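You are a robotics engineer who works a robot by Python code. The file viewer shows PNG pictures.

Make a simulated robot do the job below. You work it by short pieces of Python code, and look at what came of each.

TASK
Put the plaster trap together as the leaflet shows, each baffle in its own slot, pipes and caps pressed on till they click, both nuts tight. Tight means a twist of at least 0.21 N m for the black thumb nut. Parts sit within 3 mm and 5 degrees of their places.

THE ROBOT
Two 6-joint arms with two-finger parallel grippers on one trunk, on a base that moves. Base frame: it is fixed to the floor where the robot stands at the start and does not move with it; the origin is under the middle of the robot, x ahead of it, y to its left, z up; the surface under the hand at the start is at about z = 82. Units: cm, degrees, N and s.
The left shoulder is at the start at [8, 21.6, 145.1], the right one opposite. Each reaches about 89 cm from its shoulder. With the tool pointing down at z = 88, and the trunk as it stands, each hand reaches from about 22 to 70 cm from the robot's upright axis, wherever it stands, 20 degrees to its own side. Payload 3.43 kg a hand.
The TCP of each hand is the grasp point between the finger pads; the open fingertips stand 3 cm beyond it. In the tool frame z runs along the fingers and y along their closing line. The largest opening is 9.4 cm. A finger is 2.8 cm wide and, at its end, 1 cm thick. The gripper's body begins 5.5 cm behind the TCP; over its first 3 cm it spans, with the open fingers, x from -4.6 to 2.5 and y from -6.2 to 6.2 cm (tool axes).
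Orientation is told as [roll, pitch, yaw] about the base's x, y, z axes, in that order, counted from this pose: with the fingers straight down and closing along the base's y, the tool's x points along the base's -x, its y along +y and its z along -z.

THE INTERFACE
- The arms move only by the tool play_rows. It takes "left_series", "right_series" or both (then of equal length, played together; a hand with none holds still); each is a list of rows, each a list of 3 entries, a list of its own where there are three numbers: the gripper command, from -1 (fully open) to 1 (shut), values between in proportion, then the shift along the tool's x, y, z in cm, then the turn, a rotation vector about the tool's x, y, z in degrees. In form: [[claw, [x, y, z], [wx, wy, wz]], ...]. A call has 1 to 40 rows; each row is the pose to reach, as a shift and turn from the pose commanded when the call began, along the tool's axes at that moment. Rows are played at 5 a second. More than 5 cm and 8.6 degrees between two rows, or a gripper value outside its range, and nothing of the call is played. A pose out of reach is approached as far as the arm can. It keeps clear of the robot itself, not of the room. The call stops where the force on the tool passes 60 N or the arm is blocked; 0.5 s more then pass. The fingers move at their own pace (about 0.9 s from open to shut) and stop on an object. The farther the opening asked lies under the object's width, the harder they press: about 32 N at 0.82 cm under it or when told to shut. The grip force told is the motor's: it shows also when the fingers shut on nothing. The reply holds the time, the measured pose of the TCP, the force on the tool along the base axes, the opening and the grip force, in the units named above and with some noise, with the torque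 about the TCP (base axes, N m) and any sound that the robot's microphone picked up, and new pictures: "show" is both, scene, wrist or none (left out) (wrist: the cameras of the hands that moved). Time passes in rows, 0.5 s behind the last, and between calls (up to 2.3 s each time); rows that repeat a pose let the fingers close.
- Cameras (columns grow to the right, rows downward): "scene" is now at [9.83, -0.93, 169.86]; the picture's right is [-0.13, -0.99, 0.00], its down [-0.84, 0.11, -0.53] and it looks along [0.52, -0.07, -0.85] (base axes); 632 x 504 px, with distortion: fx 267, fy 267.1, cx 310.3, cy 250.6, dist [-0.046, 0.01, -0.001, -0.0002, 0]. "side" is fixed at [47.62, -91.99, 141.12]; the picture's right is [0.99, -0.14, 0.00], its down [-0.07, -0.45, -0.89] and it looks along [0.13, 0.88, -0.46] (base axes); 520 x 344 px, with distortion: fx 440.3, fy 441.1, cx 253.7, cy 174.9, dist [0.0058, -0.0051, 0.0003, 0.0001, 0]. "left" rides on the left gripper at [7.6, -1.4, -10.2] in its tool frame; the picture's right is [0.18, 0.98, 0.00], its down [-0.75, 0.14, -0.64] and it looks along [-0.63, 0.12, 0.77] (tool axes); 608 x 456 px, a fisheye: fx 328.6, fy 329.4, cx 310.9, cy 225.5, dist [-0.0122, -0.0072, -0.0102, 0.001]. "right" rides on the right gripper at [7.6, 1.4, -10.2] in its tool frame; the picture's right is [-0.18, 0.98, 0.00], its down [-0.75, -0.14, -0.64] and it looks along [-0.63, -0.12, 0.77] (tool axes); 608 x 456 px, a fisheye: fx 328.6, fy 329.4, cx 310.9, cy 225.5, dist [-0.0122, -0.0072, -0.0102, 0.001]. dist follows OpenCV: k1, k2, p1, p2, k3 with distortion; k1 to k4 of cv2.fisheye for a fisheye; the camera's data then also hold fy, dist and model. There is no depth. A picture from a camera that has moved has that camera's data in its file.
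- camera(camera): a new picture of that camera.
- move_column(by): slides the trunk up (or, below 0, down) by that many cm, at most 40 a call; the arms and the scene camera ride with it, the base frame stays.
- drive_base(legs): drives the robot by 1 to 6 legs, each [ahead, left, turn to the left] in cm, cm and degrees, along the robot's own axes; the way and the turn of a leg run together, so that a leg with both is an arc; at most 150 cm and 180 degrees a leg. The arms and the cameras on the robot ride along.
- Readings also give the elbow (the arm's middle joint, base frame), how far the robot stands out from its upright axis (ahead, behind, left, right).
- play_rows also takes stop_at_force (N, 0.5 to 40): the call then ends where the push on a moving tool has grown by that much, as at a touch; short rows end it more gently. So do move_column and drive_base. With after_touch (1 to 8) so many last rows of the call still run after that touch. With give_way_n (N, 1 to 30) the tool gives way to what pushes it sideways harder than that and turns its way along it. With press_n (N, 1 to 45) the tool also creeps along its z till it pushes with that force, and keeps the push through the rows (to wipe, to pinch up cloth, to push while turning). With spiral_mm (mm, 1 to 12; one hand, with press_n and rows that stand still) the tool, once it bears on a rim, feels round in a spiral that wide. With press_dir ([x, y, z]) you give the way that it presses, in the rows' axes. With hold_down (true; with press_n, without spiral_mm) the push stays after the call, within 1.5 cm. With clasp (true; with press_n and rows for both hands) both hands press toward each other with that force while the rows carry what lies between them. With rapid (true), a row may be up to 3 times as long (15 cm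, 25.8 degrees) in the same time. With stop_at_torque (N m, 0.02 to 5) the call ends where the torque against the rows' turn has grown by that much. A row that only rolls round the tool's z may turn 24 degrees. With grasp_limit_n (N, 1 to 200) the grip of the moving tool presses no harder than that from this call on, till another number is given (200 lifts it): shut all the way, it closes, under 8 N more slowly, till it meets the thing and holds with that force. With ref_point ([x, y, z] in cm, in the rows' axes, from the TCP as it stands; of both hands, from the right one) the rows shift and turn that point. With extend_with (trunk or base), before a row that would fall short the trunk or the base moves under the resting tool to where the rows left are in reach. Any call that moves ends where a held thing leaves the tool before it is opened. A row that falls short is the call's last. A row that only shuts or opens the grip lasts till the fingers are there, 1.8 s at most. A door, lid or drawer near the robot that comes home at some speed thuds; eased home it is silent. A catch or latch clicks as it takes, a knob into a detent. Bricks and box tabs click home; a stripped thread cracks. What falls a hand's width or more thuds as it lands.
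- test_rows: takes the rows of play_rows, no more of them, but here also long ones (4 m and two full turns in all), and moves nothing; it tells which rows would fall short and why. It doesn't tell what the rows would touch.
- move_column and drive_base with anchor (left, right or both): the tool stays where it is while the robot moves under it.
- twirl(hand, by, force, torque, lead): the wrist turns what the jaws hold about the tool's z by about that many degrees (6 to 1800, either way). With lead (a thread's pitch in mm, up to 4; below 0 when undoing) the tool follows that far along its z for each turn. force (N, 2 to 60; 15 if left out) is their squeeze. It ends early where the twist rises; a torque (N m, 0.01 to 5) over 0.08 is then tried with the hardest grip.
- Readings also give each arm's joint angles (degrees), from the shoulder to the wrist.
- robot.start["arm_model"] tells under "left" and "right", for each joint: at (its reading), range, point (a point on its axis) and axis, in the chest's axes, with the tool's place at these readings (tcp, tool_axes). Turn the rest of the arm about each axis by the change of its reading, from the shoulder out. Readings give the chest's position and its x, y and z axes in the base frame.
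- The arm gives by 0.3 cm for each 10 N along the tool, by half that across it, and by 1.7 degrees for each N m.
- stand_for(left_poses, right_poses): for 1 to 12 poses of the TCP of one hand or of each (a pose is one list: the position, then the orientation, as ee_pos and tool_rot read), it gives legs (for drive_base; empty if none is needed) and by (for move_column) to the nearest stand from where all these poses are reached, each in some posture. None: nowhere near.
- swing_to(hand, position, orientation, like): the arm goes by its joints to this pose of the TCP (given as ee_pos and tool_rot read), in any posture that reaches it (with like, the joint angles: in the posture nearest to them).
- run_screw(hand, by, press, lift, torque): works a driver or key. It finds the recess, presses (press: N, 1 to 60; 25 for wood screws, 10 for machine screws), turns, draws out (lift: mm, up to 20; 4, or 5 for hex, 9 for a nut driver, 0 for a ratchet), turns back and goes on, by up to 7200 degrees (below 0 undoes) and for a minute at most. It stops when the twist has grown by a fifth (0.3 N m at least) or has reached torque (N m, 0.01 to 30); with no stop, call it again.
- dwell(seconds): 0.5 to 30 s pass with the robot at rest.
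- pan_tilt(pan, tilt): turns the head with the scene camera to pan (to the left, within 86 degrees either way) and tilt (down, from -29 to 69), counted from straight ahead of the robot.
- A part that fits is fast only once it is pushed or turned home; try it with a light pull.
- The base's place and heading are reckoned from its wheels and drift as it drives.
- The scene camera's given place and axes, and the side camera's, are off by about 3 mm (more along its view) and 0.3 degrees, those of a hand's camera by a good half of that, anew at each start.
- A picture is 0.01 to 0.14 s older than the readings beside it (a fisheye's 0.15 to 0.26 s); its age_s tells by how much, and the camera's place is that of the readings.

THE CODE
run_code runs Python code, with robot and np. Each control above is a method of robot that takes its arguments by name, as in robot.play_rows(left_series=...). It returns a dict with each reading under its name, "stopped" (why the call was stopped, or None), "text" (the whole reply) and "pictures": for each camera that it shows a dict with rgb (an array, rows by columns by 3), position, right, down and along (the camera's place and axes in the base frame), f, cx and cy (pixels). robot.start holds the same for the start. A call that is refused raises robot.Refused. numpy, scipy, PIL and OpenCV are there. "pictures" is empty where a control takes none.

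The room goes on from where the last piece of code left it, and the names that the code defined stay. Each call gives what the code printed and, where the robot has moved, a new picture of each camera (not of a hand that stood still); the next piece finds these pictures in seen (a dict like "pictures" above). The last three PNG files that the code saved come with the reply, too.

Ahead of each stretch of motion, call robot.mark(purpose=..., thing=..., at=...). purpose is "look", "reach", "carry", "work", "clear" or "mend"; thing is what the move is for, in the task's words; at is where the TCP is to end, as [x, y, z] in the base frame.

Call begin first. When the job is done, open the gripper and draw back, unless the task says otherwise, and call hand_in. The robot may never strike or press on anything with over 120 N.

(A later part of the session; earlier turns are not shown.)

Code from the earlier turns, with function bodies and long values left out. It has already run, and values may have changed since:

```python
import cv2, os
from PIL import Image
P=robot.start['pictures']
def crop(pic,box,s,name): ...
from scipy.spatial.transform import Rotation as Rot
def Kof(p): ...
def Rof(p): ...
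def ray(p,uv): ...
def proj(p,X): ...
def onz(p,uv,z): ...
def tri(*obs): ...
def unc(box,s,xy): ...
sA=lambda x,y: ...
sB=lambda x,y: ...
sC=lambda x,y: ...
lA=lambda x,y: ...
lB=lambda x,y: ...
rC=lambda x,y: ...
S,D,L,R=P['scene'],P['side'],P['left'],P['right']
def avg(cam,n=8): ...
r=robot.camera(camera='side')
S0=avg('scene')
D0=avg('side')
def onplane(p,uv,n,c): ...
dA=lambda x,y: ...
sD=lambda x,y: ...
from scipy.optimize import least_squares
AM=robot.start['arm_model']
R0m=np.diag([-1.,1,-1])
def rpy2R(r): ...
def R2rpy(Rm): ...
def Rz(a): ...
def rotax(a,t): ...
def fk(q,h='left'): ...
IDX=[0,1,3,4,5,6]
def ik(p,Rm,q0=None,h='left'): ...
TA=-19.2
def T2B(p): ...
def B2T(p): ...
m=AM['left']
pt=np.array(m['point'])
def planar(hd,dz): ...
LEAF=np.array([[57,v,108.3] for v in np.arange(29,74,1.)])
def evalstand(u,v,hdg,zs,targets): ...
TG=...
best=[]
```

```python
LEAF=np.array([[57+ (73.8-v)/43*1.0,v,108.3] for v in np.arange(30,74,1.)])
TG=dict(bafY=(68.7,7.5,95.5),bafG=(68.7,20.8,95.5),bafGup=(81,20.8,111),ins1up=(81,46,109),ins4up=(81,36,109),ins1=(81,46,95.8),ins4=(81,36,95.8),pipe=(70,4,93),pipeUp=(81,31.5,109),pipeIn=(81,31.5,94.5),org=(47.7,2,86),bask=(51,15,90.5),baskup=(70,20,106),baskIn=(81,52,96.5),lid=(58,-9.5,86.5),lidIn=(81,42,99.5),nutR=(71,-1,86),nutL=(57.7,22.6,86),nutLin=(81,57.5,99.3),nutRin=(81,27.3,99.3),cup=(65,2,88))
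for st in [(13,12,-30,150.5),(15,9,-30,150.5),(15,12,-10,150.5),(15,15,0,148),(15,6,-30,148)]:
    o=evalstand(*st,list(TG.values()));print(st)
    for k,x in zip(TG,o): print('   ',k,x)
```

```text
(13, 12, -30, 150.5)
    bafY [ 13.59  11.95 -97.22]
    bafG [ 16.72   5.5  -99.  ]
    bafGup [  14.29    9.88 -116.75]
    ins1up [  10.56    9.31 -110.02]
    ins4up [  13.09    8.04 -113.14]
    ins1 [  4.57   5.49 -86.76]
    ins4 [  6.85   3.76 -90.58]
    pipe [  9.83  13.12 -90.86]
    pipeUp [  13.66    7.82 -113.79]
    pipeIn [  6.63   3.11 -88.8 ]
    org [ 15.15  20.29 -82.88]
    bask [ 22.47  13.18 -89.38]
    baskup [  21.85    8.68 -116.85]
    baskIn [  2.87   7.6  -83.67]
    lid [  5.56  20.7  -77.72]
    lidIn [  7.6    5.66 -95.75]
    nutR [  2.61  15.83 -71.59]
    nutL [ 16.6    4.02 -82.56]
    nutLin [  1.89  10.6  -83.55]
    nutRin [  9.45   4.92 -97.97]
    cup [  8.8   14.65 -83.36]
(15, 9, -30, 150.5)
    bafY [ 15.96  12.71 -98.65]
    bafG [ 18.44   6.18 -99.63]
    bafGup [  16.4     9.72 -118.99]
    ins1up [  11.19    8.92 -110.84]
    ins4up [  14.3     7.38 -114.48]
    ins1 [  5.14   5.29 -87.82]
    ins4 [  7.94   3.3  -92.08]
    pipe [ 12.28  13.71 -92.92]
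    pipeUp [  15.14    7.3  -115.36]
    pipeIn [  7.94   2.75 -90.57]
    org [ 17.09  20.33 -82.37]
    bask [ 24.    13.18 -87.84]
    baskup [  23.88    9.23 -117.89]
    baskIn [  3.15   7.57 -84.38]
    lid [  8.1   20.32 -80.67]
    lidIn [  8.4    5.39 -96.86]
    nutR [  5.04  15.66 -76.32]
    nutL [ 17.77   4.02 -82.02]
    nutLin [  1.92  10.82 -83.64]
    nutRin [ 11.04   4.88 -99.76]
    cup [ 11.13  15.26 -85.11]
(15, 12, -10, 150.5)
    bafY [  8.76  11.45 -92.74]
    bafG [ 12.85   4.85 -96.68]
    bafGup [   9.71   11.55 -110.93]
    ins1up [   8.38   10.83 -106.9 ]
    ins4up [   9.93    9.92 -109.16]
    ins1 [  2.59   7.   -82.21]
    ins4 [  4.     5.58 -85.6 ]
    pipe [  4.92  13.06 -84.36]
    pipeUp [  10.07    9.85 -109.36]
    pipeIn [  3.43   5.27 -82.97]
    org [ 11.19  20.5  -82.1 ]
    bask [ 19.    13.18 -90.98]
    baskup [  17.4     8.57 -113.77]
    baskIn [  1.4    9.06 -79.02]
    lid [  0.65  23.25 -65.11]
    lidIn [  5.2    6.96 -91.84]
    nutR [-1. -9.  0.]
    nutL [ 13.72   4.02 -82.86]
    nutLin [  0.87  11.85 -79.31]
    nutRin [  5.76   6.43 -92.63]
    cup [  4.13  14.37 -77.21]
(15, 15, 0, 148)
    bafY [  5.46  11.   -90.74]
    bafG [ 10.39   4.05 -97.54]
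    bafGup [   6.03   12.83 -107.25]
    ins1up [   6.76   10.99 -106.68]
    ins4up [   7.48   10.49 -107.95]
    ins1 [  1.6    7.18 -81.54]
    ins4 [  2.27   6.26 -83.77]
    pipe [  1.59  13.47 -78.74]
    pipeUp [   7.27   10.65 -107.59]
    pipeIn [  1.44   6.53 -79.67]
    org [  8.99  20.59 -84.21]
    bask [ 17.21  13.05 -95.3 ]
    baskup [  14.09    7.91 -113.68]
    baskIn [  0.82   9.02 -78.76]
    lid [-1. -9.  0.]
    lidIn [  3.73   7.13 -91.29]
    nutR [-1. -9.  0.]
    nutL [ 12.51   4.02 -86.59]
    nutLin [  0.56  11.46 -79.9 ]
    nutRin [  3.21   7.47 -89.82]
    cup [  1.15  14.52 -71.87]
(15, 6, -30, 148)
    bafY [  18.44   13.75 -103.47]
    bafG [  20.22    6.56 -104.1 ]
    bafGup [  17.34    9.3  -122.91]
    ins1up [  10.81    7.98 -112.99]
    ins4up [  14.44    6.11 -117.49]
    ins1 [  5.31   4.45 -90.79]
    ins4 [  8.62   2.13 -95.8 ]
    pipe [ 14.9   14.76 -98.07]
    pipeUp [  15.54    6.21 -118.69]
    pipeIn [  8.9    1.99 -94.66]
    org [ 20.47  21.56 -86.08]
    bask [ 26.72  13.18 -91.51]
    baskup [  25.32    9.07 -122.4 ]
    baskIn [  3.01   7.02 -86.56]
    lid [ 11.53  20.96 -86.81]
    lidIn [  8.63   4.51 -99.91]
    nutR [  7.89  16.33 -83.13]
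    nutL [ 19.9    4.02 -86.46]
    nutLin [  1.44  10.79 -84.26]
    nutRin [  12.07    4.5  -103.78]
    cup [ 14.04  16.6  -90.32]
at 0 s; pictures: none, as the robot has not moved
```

```python
ST=dict(robot.start)
CMD={'left':[np.array(ST['left_ee_pos'],float),rpy2R(ST['left_tool_rot']),-1.0],'right':[np.array(ST['right_ee_pos'],float),rpy2R(ST['right_tool_rot']),-1.0]}
def gw(w): return float(np.clip(1-2*w/9.4,-1,1))
def TR(yaw=0,pitch=0,roll=0): return Rz(TA+yaw)@Rot.from_euler('xy',[roll,pitch],degrees=True).as_matrix()@R0m
def mkpath(wps,h='left',win=0.7,wmax=36,start=None):
    """wps: list of (pos,R or None,grip or None,speed cm/s)"""
    p0,Rs,g0=start or CMD[h]
    cur=np.r_[p0,0,0,0,g0];Rc=Rs;dt=.02;X=[cur]
    for p,Rm,g,v in wps:
        p=cur[:3] if p is None else np.array(p,float);Rm=Rc if Rm is None else Rm;g=cur[6] if g is None else g
        nx=np.r_[p,Rot.from_matrix(Rs.T@Rm).as_rotvec(degrees=True),g]
        T=max(np.linalg.norm(p-cur[:3])/v,np.degrees(Rot.from_matrix(Rc.T@Rm).magnitude())/wmax,abs(g-cur[6])*.45,dt)
        n=int(np.ceil(T/dt));X+=[cur+(nx-cur)*k/n for k in range(1,n+1)];cur=nx;Rc=Rm
    X=np.array(X);nw=max(int(win/dt),3);w=np.hanning(nw+2)[1:-1];w/=w.sum()
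    Xp=np.r_[np.repeat(X[:1],nw-1,0),X,np.repeat(X[-1:],nw-1,0)]
    Y=np.array([np.convolve(Xp[:,i],w,'valid') for i in range(7)]).T
    n=int(np.ceil((len(Y)-1)*dt/.2));ii=np.linspace(0,len(Y)-1,n+1)[1:]
    Y=np.array([np.interp(ii,np.arange(len(Y)),Y[:,i]) for i in range(7)]).T;Y[-1]=cur
    rows=[[float(np.clip(y[6],-1,1)),[float(a) for a in Rs.T@(y[:3]-p0)],[float(a) for a in y[3:6]]] for y in Y]
    return rows
def rowposes(rows,h='left',start=None):
    p0,Rs,_=start or CMD[h]
    return [(p0+Rs@np.array(r[1]),Rs@Rot.from_rotvec(r[2],degrees=True).as_matrix()) for r in rows]
def leafdist(P3):
    # distance of table-frame points to the leaflet's A-frame (as a solid wedge)
    out=[]
    for p in P3:
        dv=max(LV0-p[1],p[1]-LV1,0);q=np.array([p[0],p[2]]);ds=[]
        for a,b in (((LU0,82),(LUT,LZT)),((LUT,LZT),(LU1,82))):
            a=np.array(a);b=np.array(b);t=np.clip((q-a)@(b-a)/((b-a)@(b-a)),0,1);ds.append(np.linalg.norm(q-a-t*(b-a)))
        out.append(np.hypot(min(ds),dv))
    return np.array(out)
LV0,LV1,LU0,LUT,LU1,LZT=29.7,74,42,57.7,66,108.3
def armballs(q,C,Cax,h='left'):
    p,Rm,pts=fk(q,h);e,mid,w=pts[3],pts[4],pts[5]
    B=[(e,4.8),((e+mid)/2,4.5),(mid,4.2)]+[(mid+(w-mid)*k,r) for k,r in ((.2,4.1),(.4,3.9),(.6,3.6),(.8,3.3),(1,3.6))]
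    B+=[(p+Rm@np.array(a),r) for a,r in (((0,0,-14),3.8),((8,-1.4,-10.5),2.5),((0,4,-9),2.8),((0,-4,-9),2.8),((-2.5,0,-10),2.3),((0,0,2),1.5),((0,0,-2),2))]
    return np.array([C+Cax@b[0] for b in B]),np.array([b[1] for b in B])
def check(rows,h='left',st=None,start=None,verbose=False):
    st=st or ST;C=np.array(st['chest position']);Cax=np.array(st['chest axes']).T;q=np.array(st[h+'_joint angles'],float);out=[]
    for p,Rm in rowposes(rows,h,start):
        q,e=ik(Cax.T@(p-C),Cax.T@Rm,q,h);Bp,Br=armballs(q,C,Cax,h);Bt=B2T(Bp)
        out.append(np.r_[q[IDX],e,(leafdist(Bt)-Br).min(),(92-Bt[:,0]-Br).min()])
    out=np.array(out)
    if verbose: print(out)
    print(len(rows),'rows; q min',out[:,:6].min(0).round(0),'max',out[:,:6].max(0).round(0),'ikerr %.2f leaflet %.1f wall %.1f'%(out[:,6].max(),out[:,7].min(),out[:,8].min()))
    return out
def rep(r,h='left'):
    print('t',r.get('clock'),'stopped:',r['stopped'],'| T',B2T(r[h+'_ee_pos']),'rot',np.array(r[h+'_tool_rot'])-[0,0,TA],'F(T)',B2T(r[h+'_ft_force']),'M',B2T(r[h+'_wrist_torque']),'w',r[h+'_gripper_width'],'gf',r[h+'_gripper_force'],'chest z',r['chest position'][2])
    known=('clock','left_','right_','trunk','robot x','stands','chest','head')
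    for l in r['text'].split('\n'):
        if not l.startswith(known): print('   >',l)
def sync(r,hs=('left','right')):
    for h in hs: CMD[h][0]=np.array(r[h+'_ee_pos'],float);CMD[h][1]=rpy2R(r[h+'_tool_rot'])
def play(rows,h='left',**kw):
    global ST
    end=rowposes(rows,h)[-1]
    r=robot.play_rows(**{h+'_series':rows},**kw);ST=r
    CMD[h]=[end[0],end[1],rows[-1][0]]
    if r['stopped'] or 'press_n' in kw or 'give_way_n' in kw: sync(r,(h,))
    rep(r,h);print('   meas-cmd',B2T(np.array(r[h+'_ee_pos'])-CMD[h][0]),Rot.from_matrix(rpy2R(r[h+'_tool_rot'])@CMD[h][1].T).as_rotvec(degrees=True))
    return r
st=dict(ST);st['chest position']=np.array(ST['chest position'])+[0,0,5.4]
start=[CMD['left'][0]+[0,0,5.4],CMD['left'][1],-1]
LOOK=T2B((33,50,116.5));RL=TR(-10,-28)
rows=mkpath([(T2B((37,35,112)),TR(8,-12),None,18),(LOOK,RL,None,18)],start=start)
check(rows,st=st,start=start,verbose=True)
def campose(p,Rm,h='left'):
    c=dict(P[h]);R00=rpy2R(robot.start[h+'_tool_rot']);p00=np.array(robot.start[h+'_ee_pos'])
    c['position']=p+Rm@R00.T@(P[h]['position']-p00)
    for k in ('right','down','along'): c[k]=Rm@R00.T@P[h][k]
    return c
c=campose(LOOK,RL);print(B2T(c['position']))
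print(proj(c,[T2B(x) for x in [(42,30,82.5),(42,73.5,82.5),(57.5,73.5,108.3),(57.5,30,108.3)]]))
```

```text
[[ -10.78   15.85   97.69   -0.01 -113.42   10.55    0.      7.79   43.34]
 [  -9.96   14.62  100.66   -0.09 -113.98    8.62    0.      8.68   44.23]
 [  -7.85   11.95  107.19   -0.03 -115.09    3.99    0.     10.77   46.3 ]
 [  -4.75    9.03  114.61    0.64 -116.17   -1.95    0.     13.38   48.9 ]
 [  -0.69    6.77  120.74    2.29 -116.76   -8.39    0.     15.77   51.35]
 [   4.92    5.77  124.26    5.46 -116.49  -15.68    0.     17.49   53.26]
 [  11.56    6.02  125.36    9.93 -115.83  -23.41    0.     18.68   54.3 ]
 [  18.32    7.1   125.14   15.08 -115.43  -30.89    0.     19.79   55.01]
 [  24.8     8.84  123.84   20.52 -115.36  -37.87    0.     20.89   55.72]
 [  29.7    10.69  122.04   24.99 -115.47  -43.15    0.     21.79   56.3 ]
 [  31.69   11.58  121.06   26.89 -115.54  -45.31    0.     22.17   56.55]
 [  31.91   11.69  120.95   27.1  -115.55  -45.55    0.     22.21   56.58]]
12 rows; q min [ -11.    6.   98.   -0. -117.  -46.] max [  32.   16.  125.   27. -113.   11.] ikerr 0.00 leaflet 7.8 wall 43.3
[ 21.37  50.69 121.94]
[[186.4    4.92]
 [503.46  30.36]
 [497.61 249.03]
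 [163.07 222.98]]
at 0 s; pictures: none, as the robot has not moved
```

```python
LOOK=T2B((31,50,114.5));RL=TR(-10,-33)
rows=mkpath([(T2B((37,36,110)),TR(8,-15),None,18),(LOOK,RL,None,18)],start=start)
check(rows,st=st,start=start,verbose=True)
c=campose(LOOK,RL);print(B2T(c['position']))
print(proj(c,[T2B(x) for x in [(42,30,82.5),(42,73.5,82.5),(57.5,73.5,108.3),(57.5,30,108.3)]]))
# drive sweep
def drive_sweep(q,zs,goal,hd,h='left'):
    th=np.radians(hd);V=lambda t:np.array([[np.sin(t),-(1-np.cos(t))],[1-np.cos(t),np.sin(t)]])/t
    leg=np.linalg.solve(V(th),goal[:2]);o=[]
    for k in np.linspace(.05,1,20):
        xy=V(th*k)@leg*k;Bp,Br=armballs(q,np.r_[xy,zs],Rz(hd*k),h);Bt=B2T(Bp)
        o.append(((leafdist(Bt)-Br).min(),*Bt[-2]))
    return leg,np.array(o)
q,e=ik(LOOK-st['chest position'],RL)
leg,o=drive_sweep(q,150.5,T2B((14,11.5,0)),-44);print(leg);print(o)
leg,o=drive_sweep(np.array(ST['right_joint angles']),150.5,T2B((14,11.5,0)),-44,'right');print(o[::3])
```

```text
[[ -10.73   15.77   97.8    -0.02 -113.36   10.46    0.      7.8    43.39]
 [  -9.49   13.86  101.6    -0.12 -113.32    7.75    0.      8.83   44.61]
 [  -6.36    9.94  109.23    0.2  -112.8     1.65    0.     11.09   47.31]
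 [  -1.82    5.84  116.94    1.73 -111.61   -5.85    0.     13.69   50.44]
 [   4.23    2.98  122.34    5.06 -110.12  -14.06    0.     15.93   53.13]
 [  11.66    1.92  124.87   10.22 -108.96  -22.89    0.     17.66   54.47]
 [  19.57    2.18  125.52   16.43 -108.54  -31.68    0.     19.22   55.67]
 [  27.36    3.44  124.78   23.14 -108.87  -40.      0.     20.78   56.87]
 [  33.66    5.25  123.07   29.   -109.63  -46.61    0.     22.13   57.9 ]
 [  36.37    6.27  121.96   31.66 -110.08  -49.46    0.     22.75   58.37]
 [  36.68    6.4   121.82   31.97 -110.13  -49.78    0.     22.82   58.43]]
11 rows; q min [ -11.    2.   98.   -0. -113.  -50.] max [  37.   16.  126.   32. -109.   10.] ikerr 0.00 leaflet 7.8 wall 43.4
[ 18.94  50.76 118.91]
[[186.06   2.93]
 [511.74  33.31]
 [493.44 253.18]
 [168.8  223.2 ]]
[13.76 12.47]
[[ 20.76  34.46  49.33 112.79]
 [ 18.76  36.79  48.78 112.79]
 [ 16.78  39.09  48.14 112.79]
 [ 14.82  41.37  47.41 112.79]
 [ 12.89  43.62  46.59 112.79]
 [ 10.99  45.84  45.69 112.79]
 [  9.12  48.02  44.7  112.79]
 [  7.28  50.16  43.63 112.79]
 [  5.56  52.26  42.48 112.79]
 [  4.13  54.31  41.25 112.79]
 [  3.2   56.31  39.94 112.79]
 [  3.03  58.26  38.56 112.79]
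 [  3.62  60.16  37.1  112.79]
 [  4.72  62.    35.57 112.79]
 [  6.06  63.78  33.97 112.79]
 [  7.5   65.5   32.3  112.79]
 [  8.14  67.15  30.57 112.79]
 [  8.19  68.73  28.77 112.79]
 [  8.56  70.25  26.92 112.79]
 [  9.2   71.69  25.01 112.79]]
[[ 30.85  60.12  -7.18 103.46]
 [ 35.2   60.36 -11.68 103.46]
 [ 39.59  60.09 -16.18 103.46]
 [ 43.96  59.31 -20.61 103.46]
 [ 48.26  58.02 -24.93 103.46]
 [ 52.12  56.24 -29.07 103.46]
 [ 53.3   54.   -32.98 103.46]]
at 0 s; pictures: none, as the robot has not moved
```

```python
LOOK=T2B((30.5,50,115.5));RL=TR(-10,-32)
robot.mark(purpose='look',thing='leaflet',at=[float(x) for x in LOOK])
r=robot.move_column(by=5.4);ST=r;rep(r);sync(r)
rows=mkpath([(T2B((37,36,110.5)),TR(8,-15),None,18),(LOOK,RL,None,18)])
o=check(rows)
print(robot.test_rows(left_series=rows)['text'])
if o[:,7].min()>4 and o[:,4].min()>-114.9:
    r=play(rows)
    L1=avg('left',10);S1=avg('scene',6)
    crop(L1,(140,0,540,270),3,'a.png')
    Image.fromarray(np.array(Image.open('a.png'))[::-1,::-1]).save('a.png')
```

```text
t 1.2 stopped: None | T [ 43.95  29.33 105.33] rot [ 0.   0.1 19.1] F(T) [0.95 0.01 0.1 ] M [ 0.   -0.03 -0.02] w 9.38 gf 0.2 chest z 150.5
12 rows; q min [ -11.    2.   98.   -0. -114.  -49.] max [  37.   16.  127.   32. -110.   11.] ikerr 0.00 leaflet 7.9 wall 43.5
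every row is in reach
t 3.8 stopped: None | T [ 30.59  49.88 115.48] rot [ -0.2 -32.2  -9.7] F(T) [0.  0.  0.4] M [0.   0.   0.02] w 9.38 gf 0.1 chest z 150.5
   > left joints allow a turn about the tool's z of: [120.0, -220.0]
   meas-cmd [ 0.09 -0.12 -0.02] [-0.25 -0.09  0.19]
at 4 s; pictures: scene, right, left, side, a.png
```

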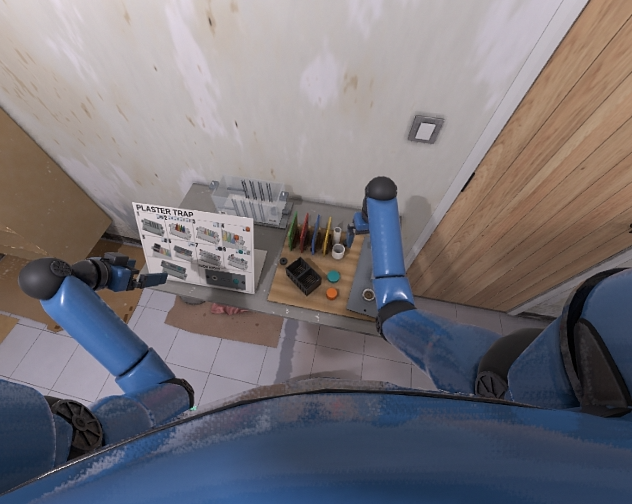

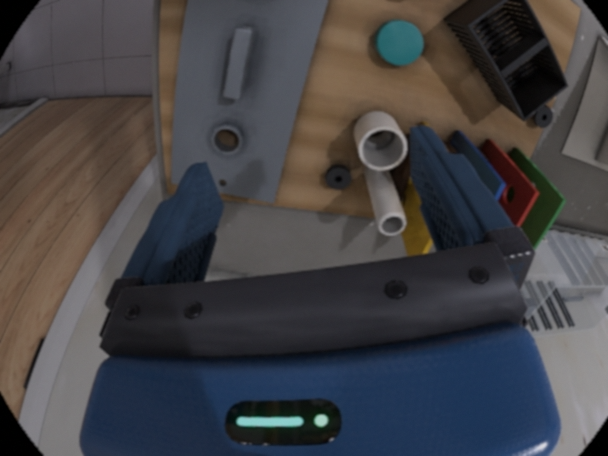

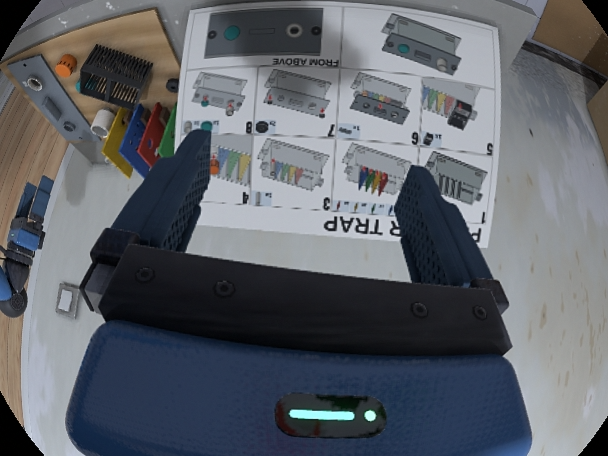

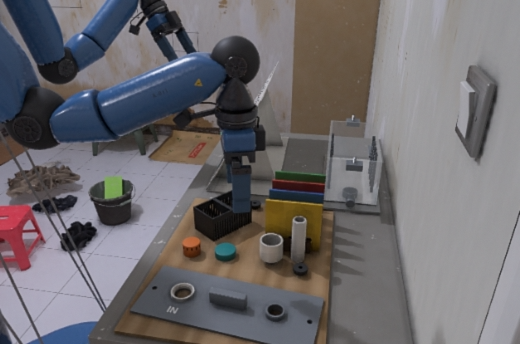

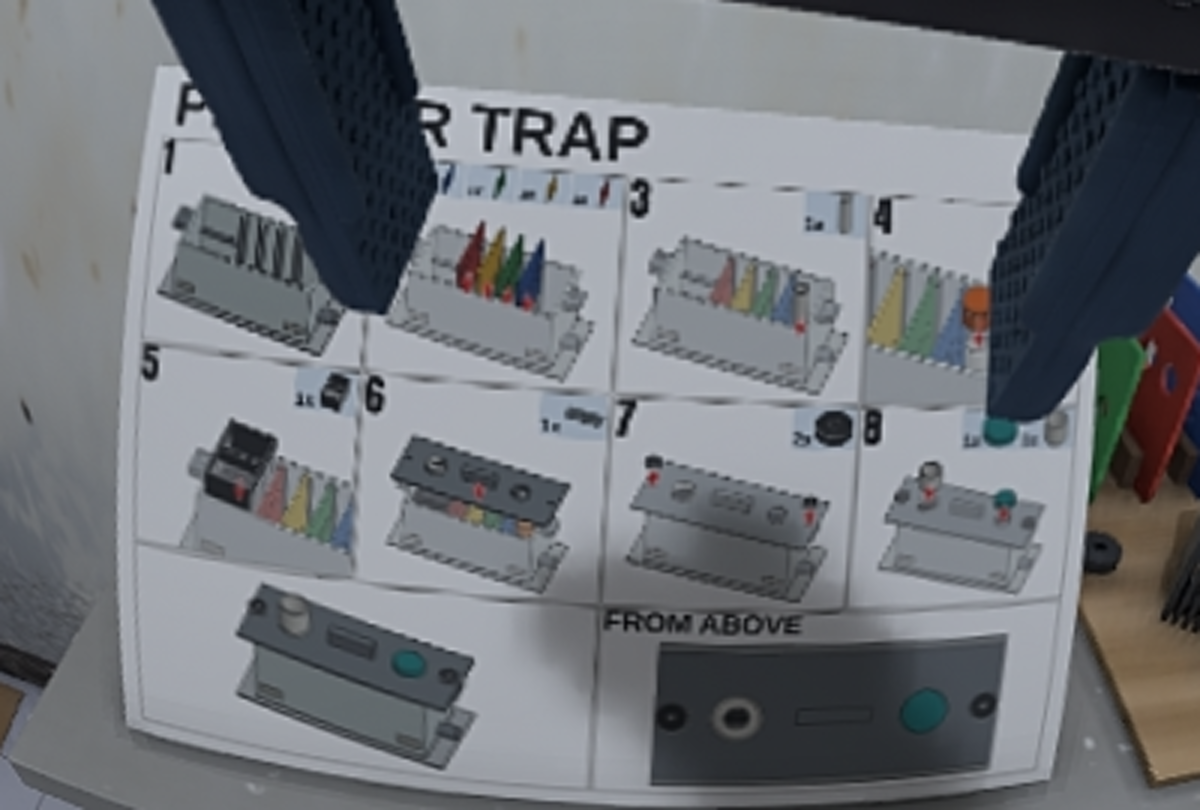

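```python
L1=avg('left',24)
im=L1['rgb'][::-1,::-1].astype(float);im=np.clip(im*1.35,0,255).astype(np.uint8)
def cr2(im,box,s,name):
    x0,y0,x1,y1=box
    c=cv2.resize(np.ascontiguousarray(im[y0:y1,x0:x1]),None,fx=s,fy=s,interpolation=cv2.INTER_LANCZOS4);Image.fromarray(c).save(name)
cr2(im,(185,235,420,325),6.5,'a.png')
cr2(im,(110,295,280,390),8,'b.png')
S1=avg('scene',16)
crop(S1,(125,170,385,320),5.5,'c.png')
```

```text
at 4 s; pictures: a.png, b.png, c.png
```

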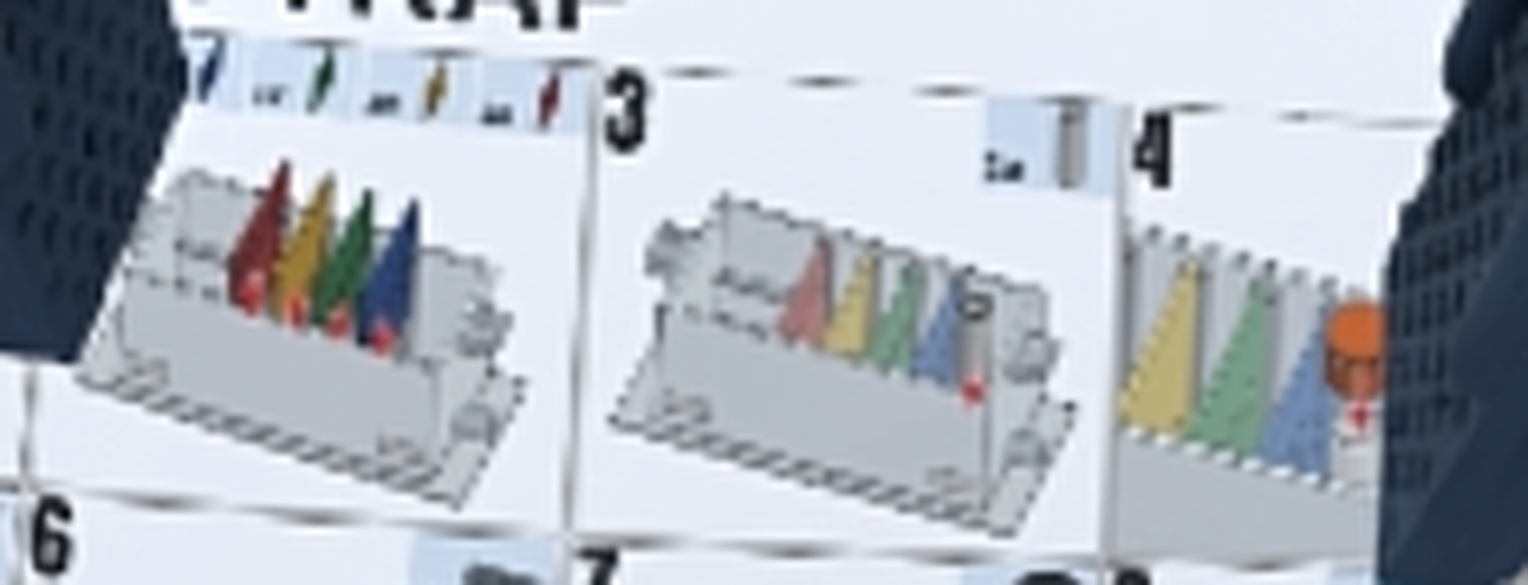

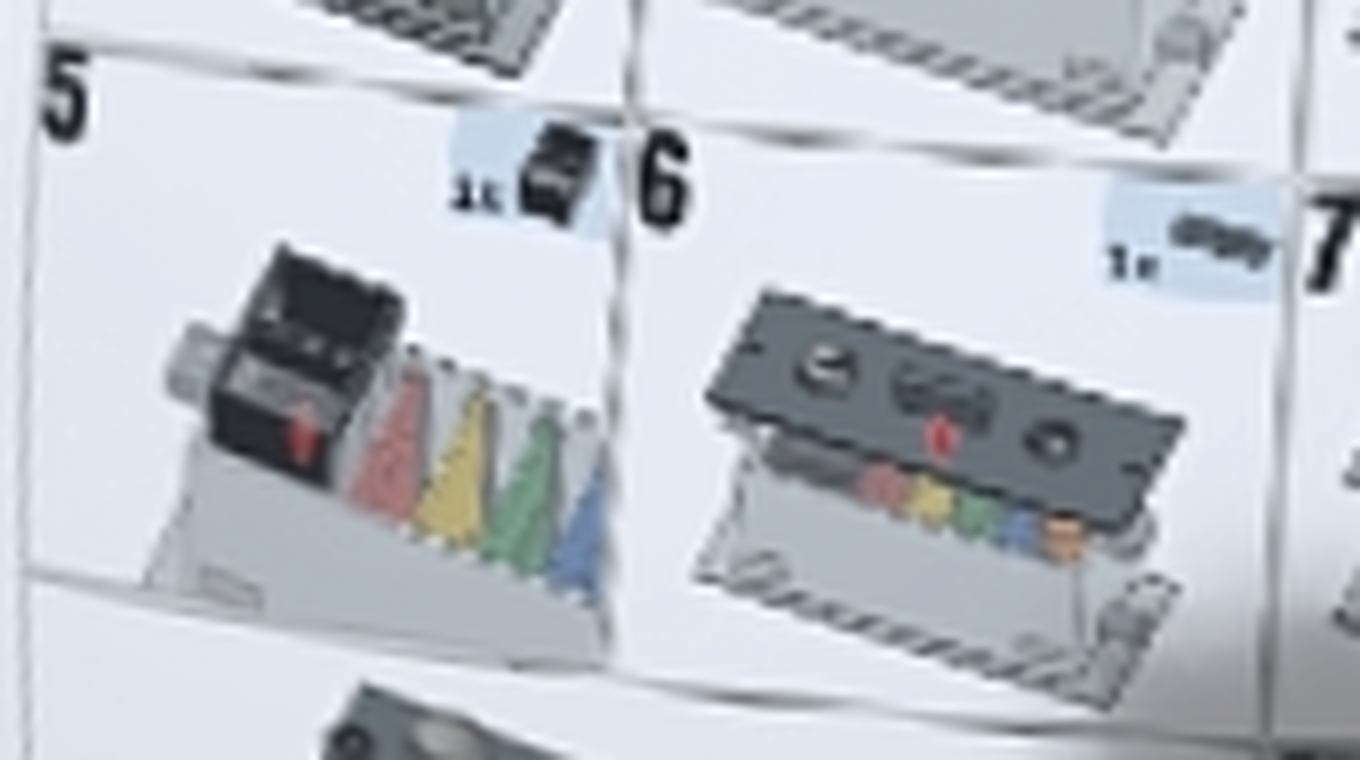

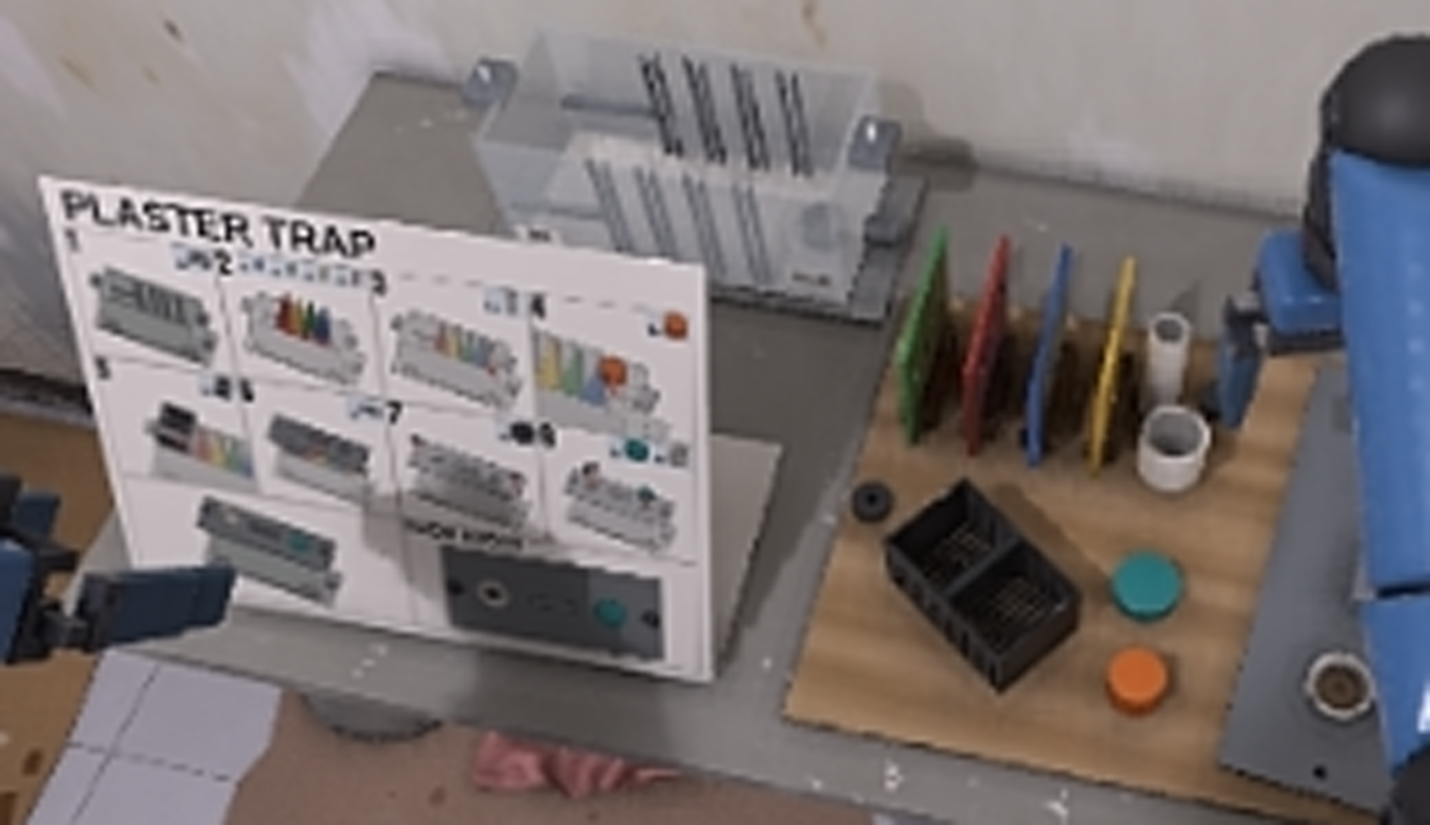

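```python
D1=avg('side',8);R1=avg('right',8)
l1=lambda x,y:unc((140,0),3,(1199-x,809-y))
s1=lambda x,y:unc((125,170),5.5,(x,y))
for n,o in dict(TL=[(L1,l1(158,67)),(S1,s1(38,176)),(S,sA(78,246)),(L,lA(797,1158))],BR=[(L1,l1(1050,778)),(S1,s1(712,680)),(L,lA(122,45))],TR=[(S1,s1(706,266)),(D1,(271,74))]).items():
    X,e=tri(*o);print(n,B2T(X),e)
print(proj(D1,T2B((58,30,108.3))),proj(D1,T2B((57,73.7,108.3))))
leg,o=drive_sweep(np.array(ST['left_joint angles']),150.5,T2B((14,11.5,0)),-44);print(leg,o[:,0].min())
```

```text
TL [ 56.7   73.05 108.48] [5.1, 1.5, 1.2, 2.0]
BR [42.64 29.93 83.23] [1.3, 1.2, 4.5]
TR [ 57.85  30.28 112.98] [8.2, 10.6]
[263.3 100.5] [283.06  59.87]
[13.76 12.47] 4.194110114556235
at 4 s; pictures: none, as the robot has not moved
```

```python
robot.mark(purpose='reach',thing='red baffle',at=[float(x) for x in T2B((68.7,16.3,95.6))])
r=robot.drive_base(legs=[[13.76,12.47,-44]]);ST=r;rep(r);sync(r);print(r['text'])
if not r['stopped']:
    r=robot.pan_tilt(pan=38,tilt=55);ST=r;sync(r)
    S2=avg('scene',12);L2=avg('left',12);D2=avg('side',8)
    crop(S2,(190,130,490,380),4.5,'a.png')
```

```text
t 6.4 stopped: None | T [ 70.69  26.41 115.65] rot [ -0.1 -32.1 -53.3] F(T) [ 0.67 -0.09 -0.3 ] M [-0.   -0.02  0.01] w 9.38 gf 0.1 chest z 150.38
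clock: 6.4
left_ee_pos: [75.44, 1.69, 115.65]
left_tool_rot: [-0.1, -32.1, -72.5]
left_ft_force: [0.6, -0.3, -0.3]
left_wrist_torque: [-0.01, -0.02, 0.01]
left_gripper_width: 9.38
left_gripper_force: 0.1
left_joint angles: [37.0, 7.3, 0.0, 123.6, 31.9, -113.2, -48.5]
left_elbow: [46.16, 15.29, 114.83]
right_ee_pos: [39.12, -49.83, 105.47]
right_tool_rot: [0.0, -0.1, -43.8]
right_ft_force: [-0.3, 0.2, -0.5]
right_wrist_torque: [0.03, -0.01, -0.04]
right_gripper_width: 9.38
right_gripper_force: 0.1
right_joint angles: [4.3, 20.1, 0.0, 91.5, 0.0, -111.7, -4.3]
right_elbow: [18.68, -26.47, 117.65]
trunk travel left (down, up): [-83.6, 0.4]
robot x, y, heading: [17.35, 6.08, -43.8]
stands out: [59.2, 40.5, 48.2, 37.2]
chest position: [17.14, 6.33, 150.38]
chest axes: [[0.7219, -0.692, 0.0008], [0.692, 0.7219, 0.0004], [-0.0009, 0.0003, 1.0]]
head pan, tilt: [-7.7, 58.3]
at 8 s; pictures: scene, right, left, side, a.png
```

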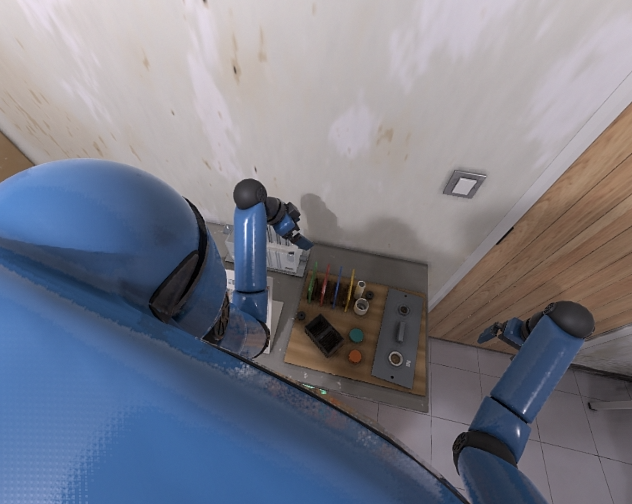

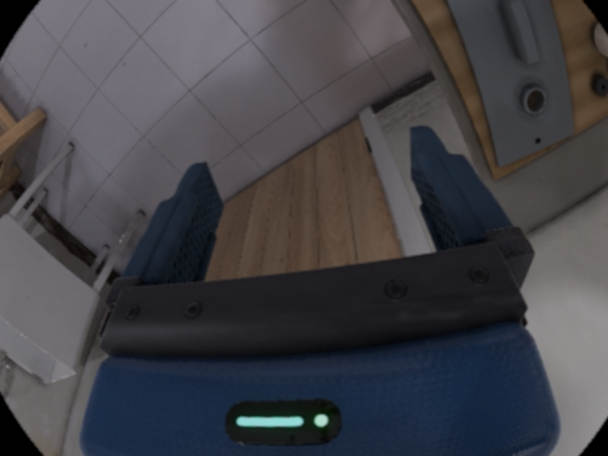

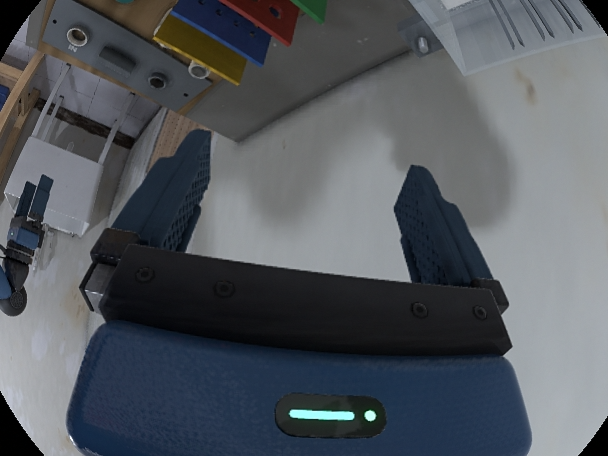

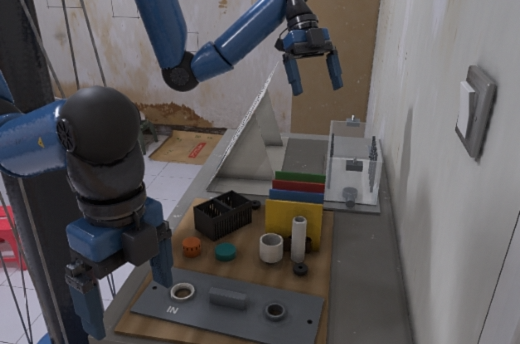

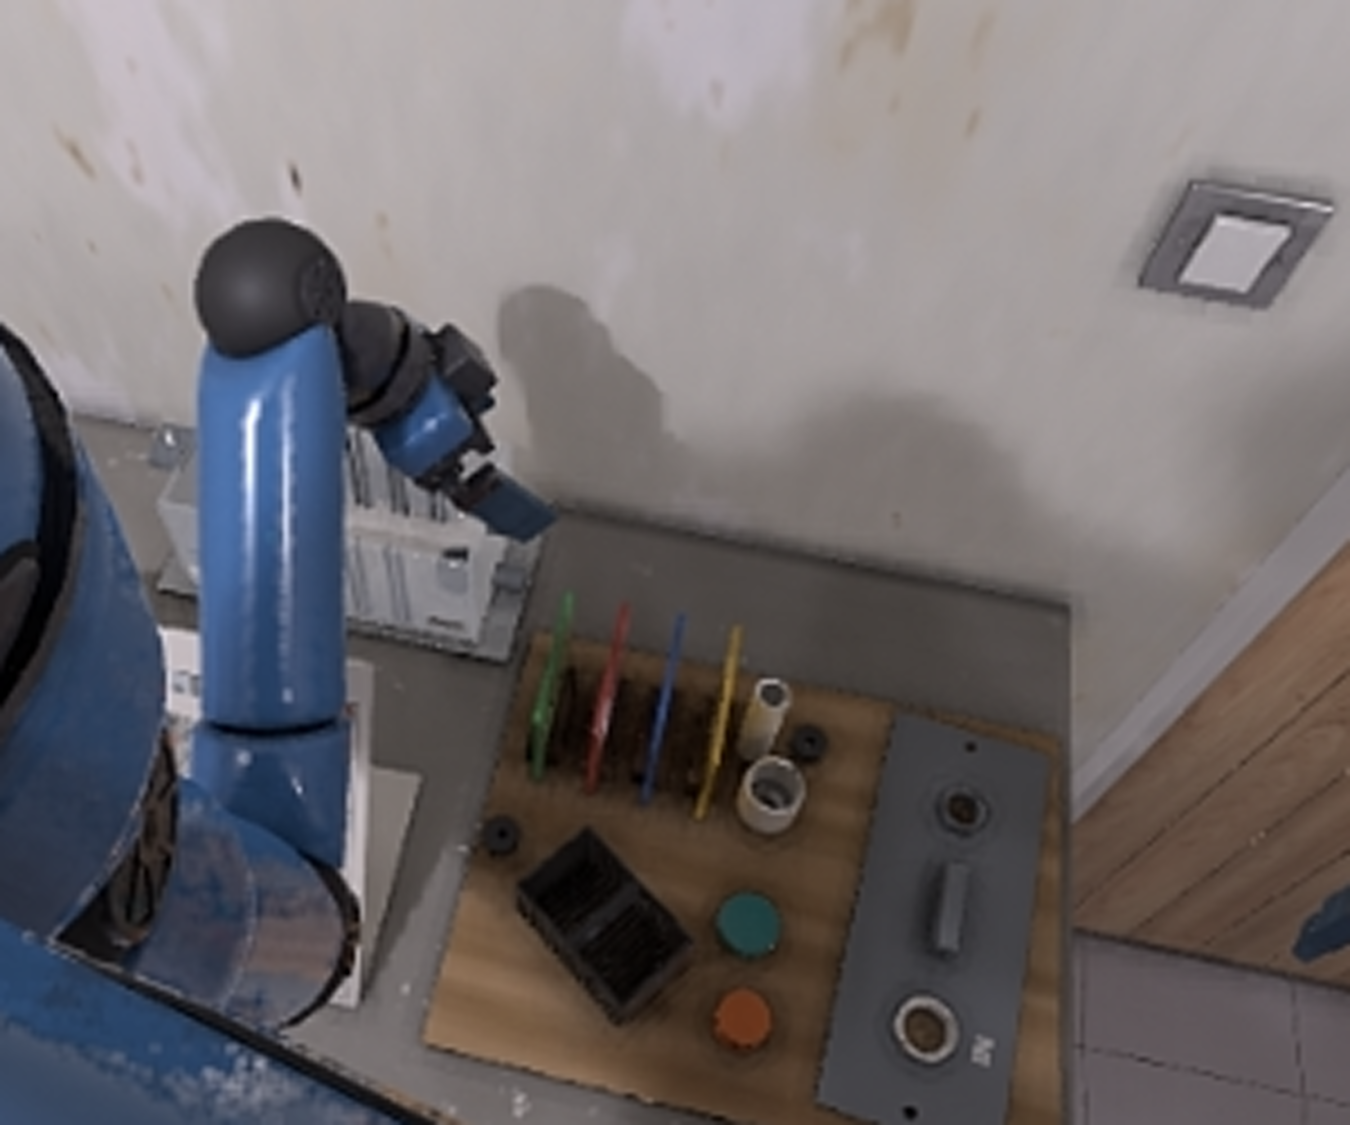

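```python
def view(p,box,s,name,pts=(),lines=(),gain=1.0,grid=0,T=True):
    x0,y0,x1,y1=box
    im=np.clip(p['rgb'][y0:y1,x0:x1].astype(float)*gain,0,255).astype(np.uint8)
    c=cv2.resize(np.ascontiguousarray(im),None,fx=s,fy=s,interpolation=cv2.INTER_CUBIC)
    f=lambda X:(np.array(proj(p,[T2B(x) if T else x for x in X])).reshape(-1,2)-[x0,y0]+.5)*s-.5
    for X in pts:
        u=f([X])[0]
        if np.abs(u).max()<1e4: cv2.drawMarker(c,(int(round(u[0])),int(round(u[1]))),(255,0,255),cv2.MARKER_CROSS,11,1)
    for Ln in lines:
        Ln=np.array(Ln,float);X=np.concatenate([np.linspace(a,b,8) for a,b in zip(Ln[:-1],Ln[1:])]);u=f(X)
        if np.abs(u).max()<1e5: cv2.polylines(c,[np.round(u*16).astype(np.int32)],False,(0,255,0),1,cv2.LINE_AA,4)
    Image.fromarray(c).save(name)
PT={'yN':[61.81,-13.42,94.41],'yF':[72.93,-17.31,94.41],'bN':[63.24,-9.2,94.38],'bF':[74.3,-13.02,94.46],'rN':[64.8,-5.06,94.44],'rF':[75.77,-8.84,94.49],'gN':[66.32,-.82,94.51],'gF':[77.28,-4.52,94.5],'pipe':[67.68,-19.2,92.62],'cup':[62.03,-19.06,87.93],'teal':[52.69,-15.81,84.36],'org':[45.79,-13.66,85.47],'nutR':[66.81,-24.05,84.14],'nutL':[61.97,2.53,83.96],'sL':[95.28,27.94,96.77],'sR':[85.31,-.78,96.72]}
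PT={k:B2T(v) for k,v in PT.items()}
for k,v in PT.items(): print(k,v)
view(L2,(120,0,380,110),5.5,'a.png',PT.values(),gain=1.4)
view(L2,(380,0,608,100),6.5,'b.png',PT.values(),gain=1.4)
view(S2,(215,210,435,400),6,'c.png',PT.values(),gain=1.3)
```

```text
yN [62.79  7.65 94.41]
yF [74.57  7.64 94.41]
bN [62.75 12.11 94.38]
bF [74.45 12.14 94.46]
rN [62.86 16.53 94.44]
rF [74.46 16.57 94.49]
gN [62.9  21.04 94.51]
gF [74.47 21.15 94.5 ]
pipe [70.23  4.13 92.62]
cup [64.85  2.4  87.93]
teal [54.96  2.4  84.36]
org [47.74  2.16 85.47]
nutR [71.   -0.74 84.14]
nutL [57.69 22.77 83.96]
sL [80.79 57.72 96.77]
sR [80.82 27.32 96.72]
at 8 s; pictures: a.png, b.png, c.png
```

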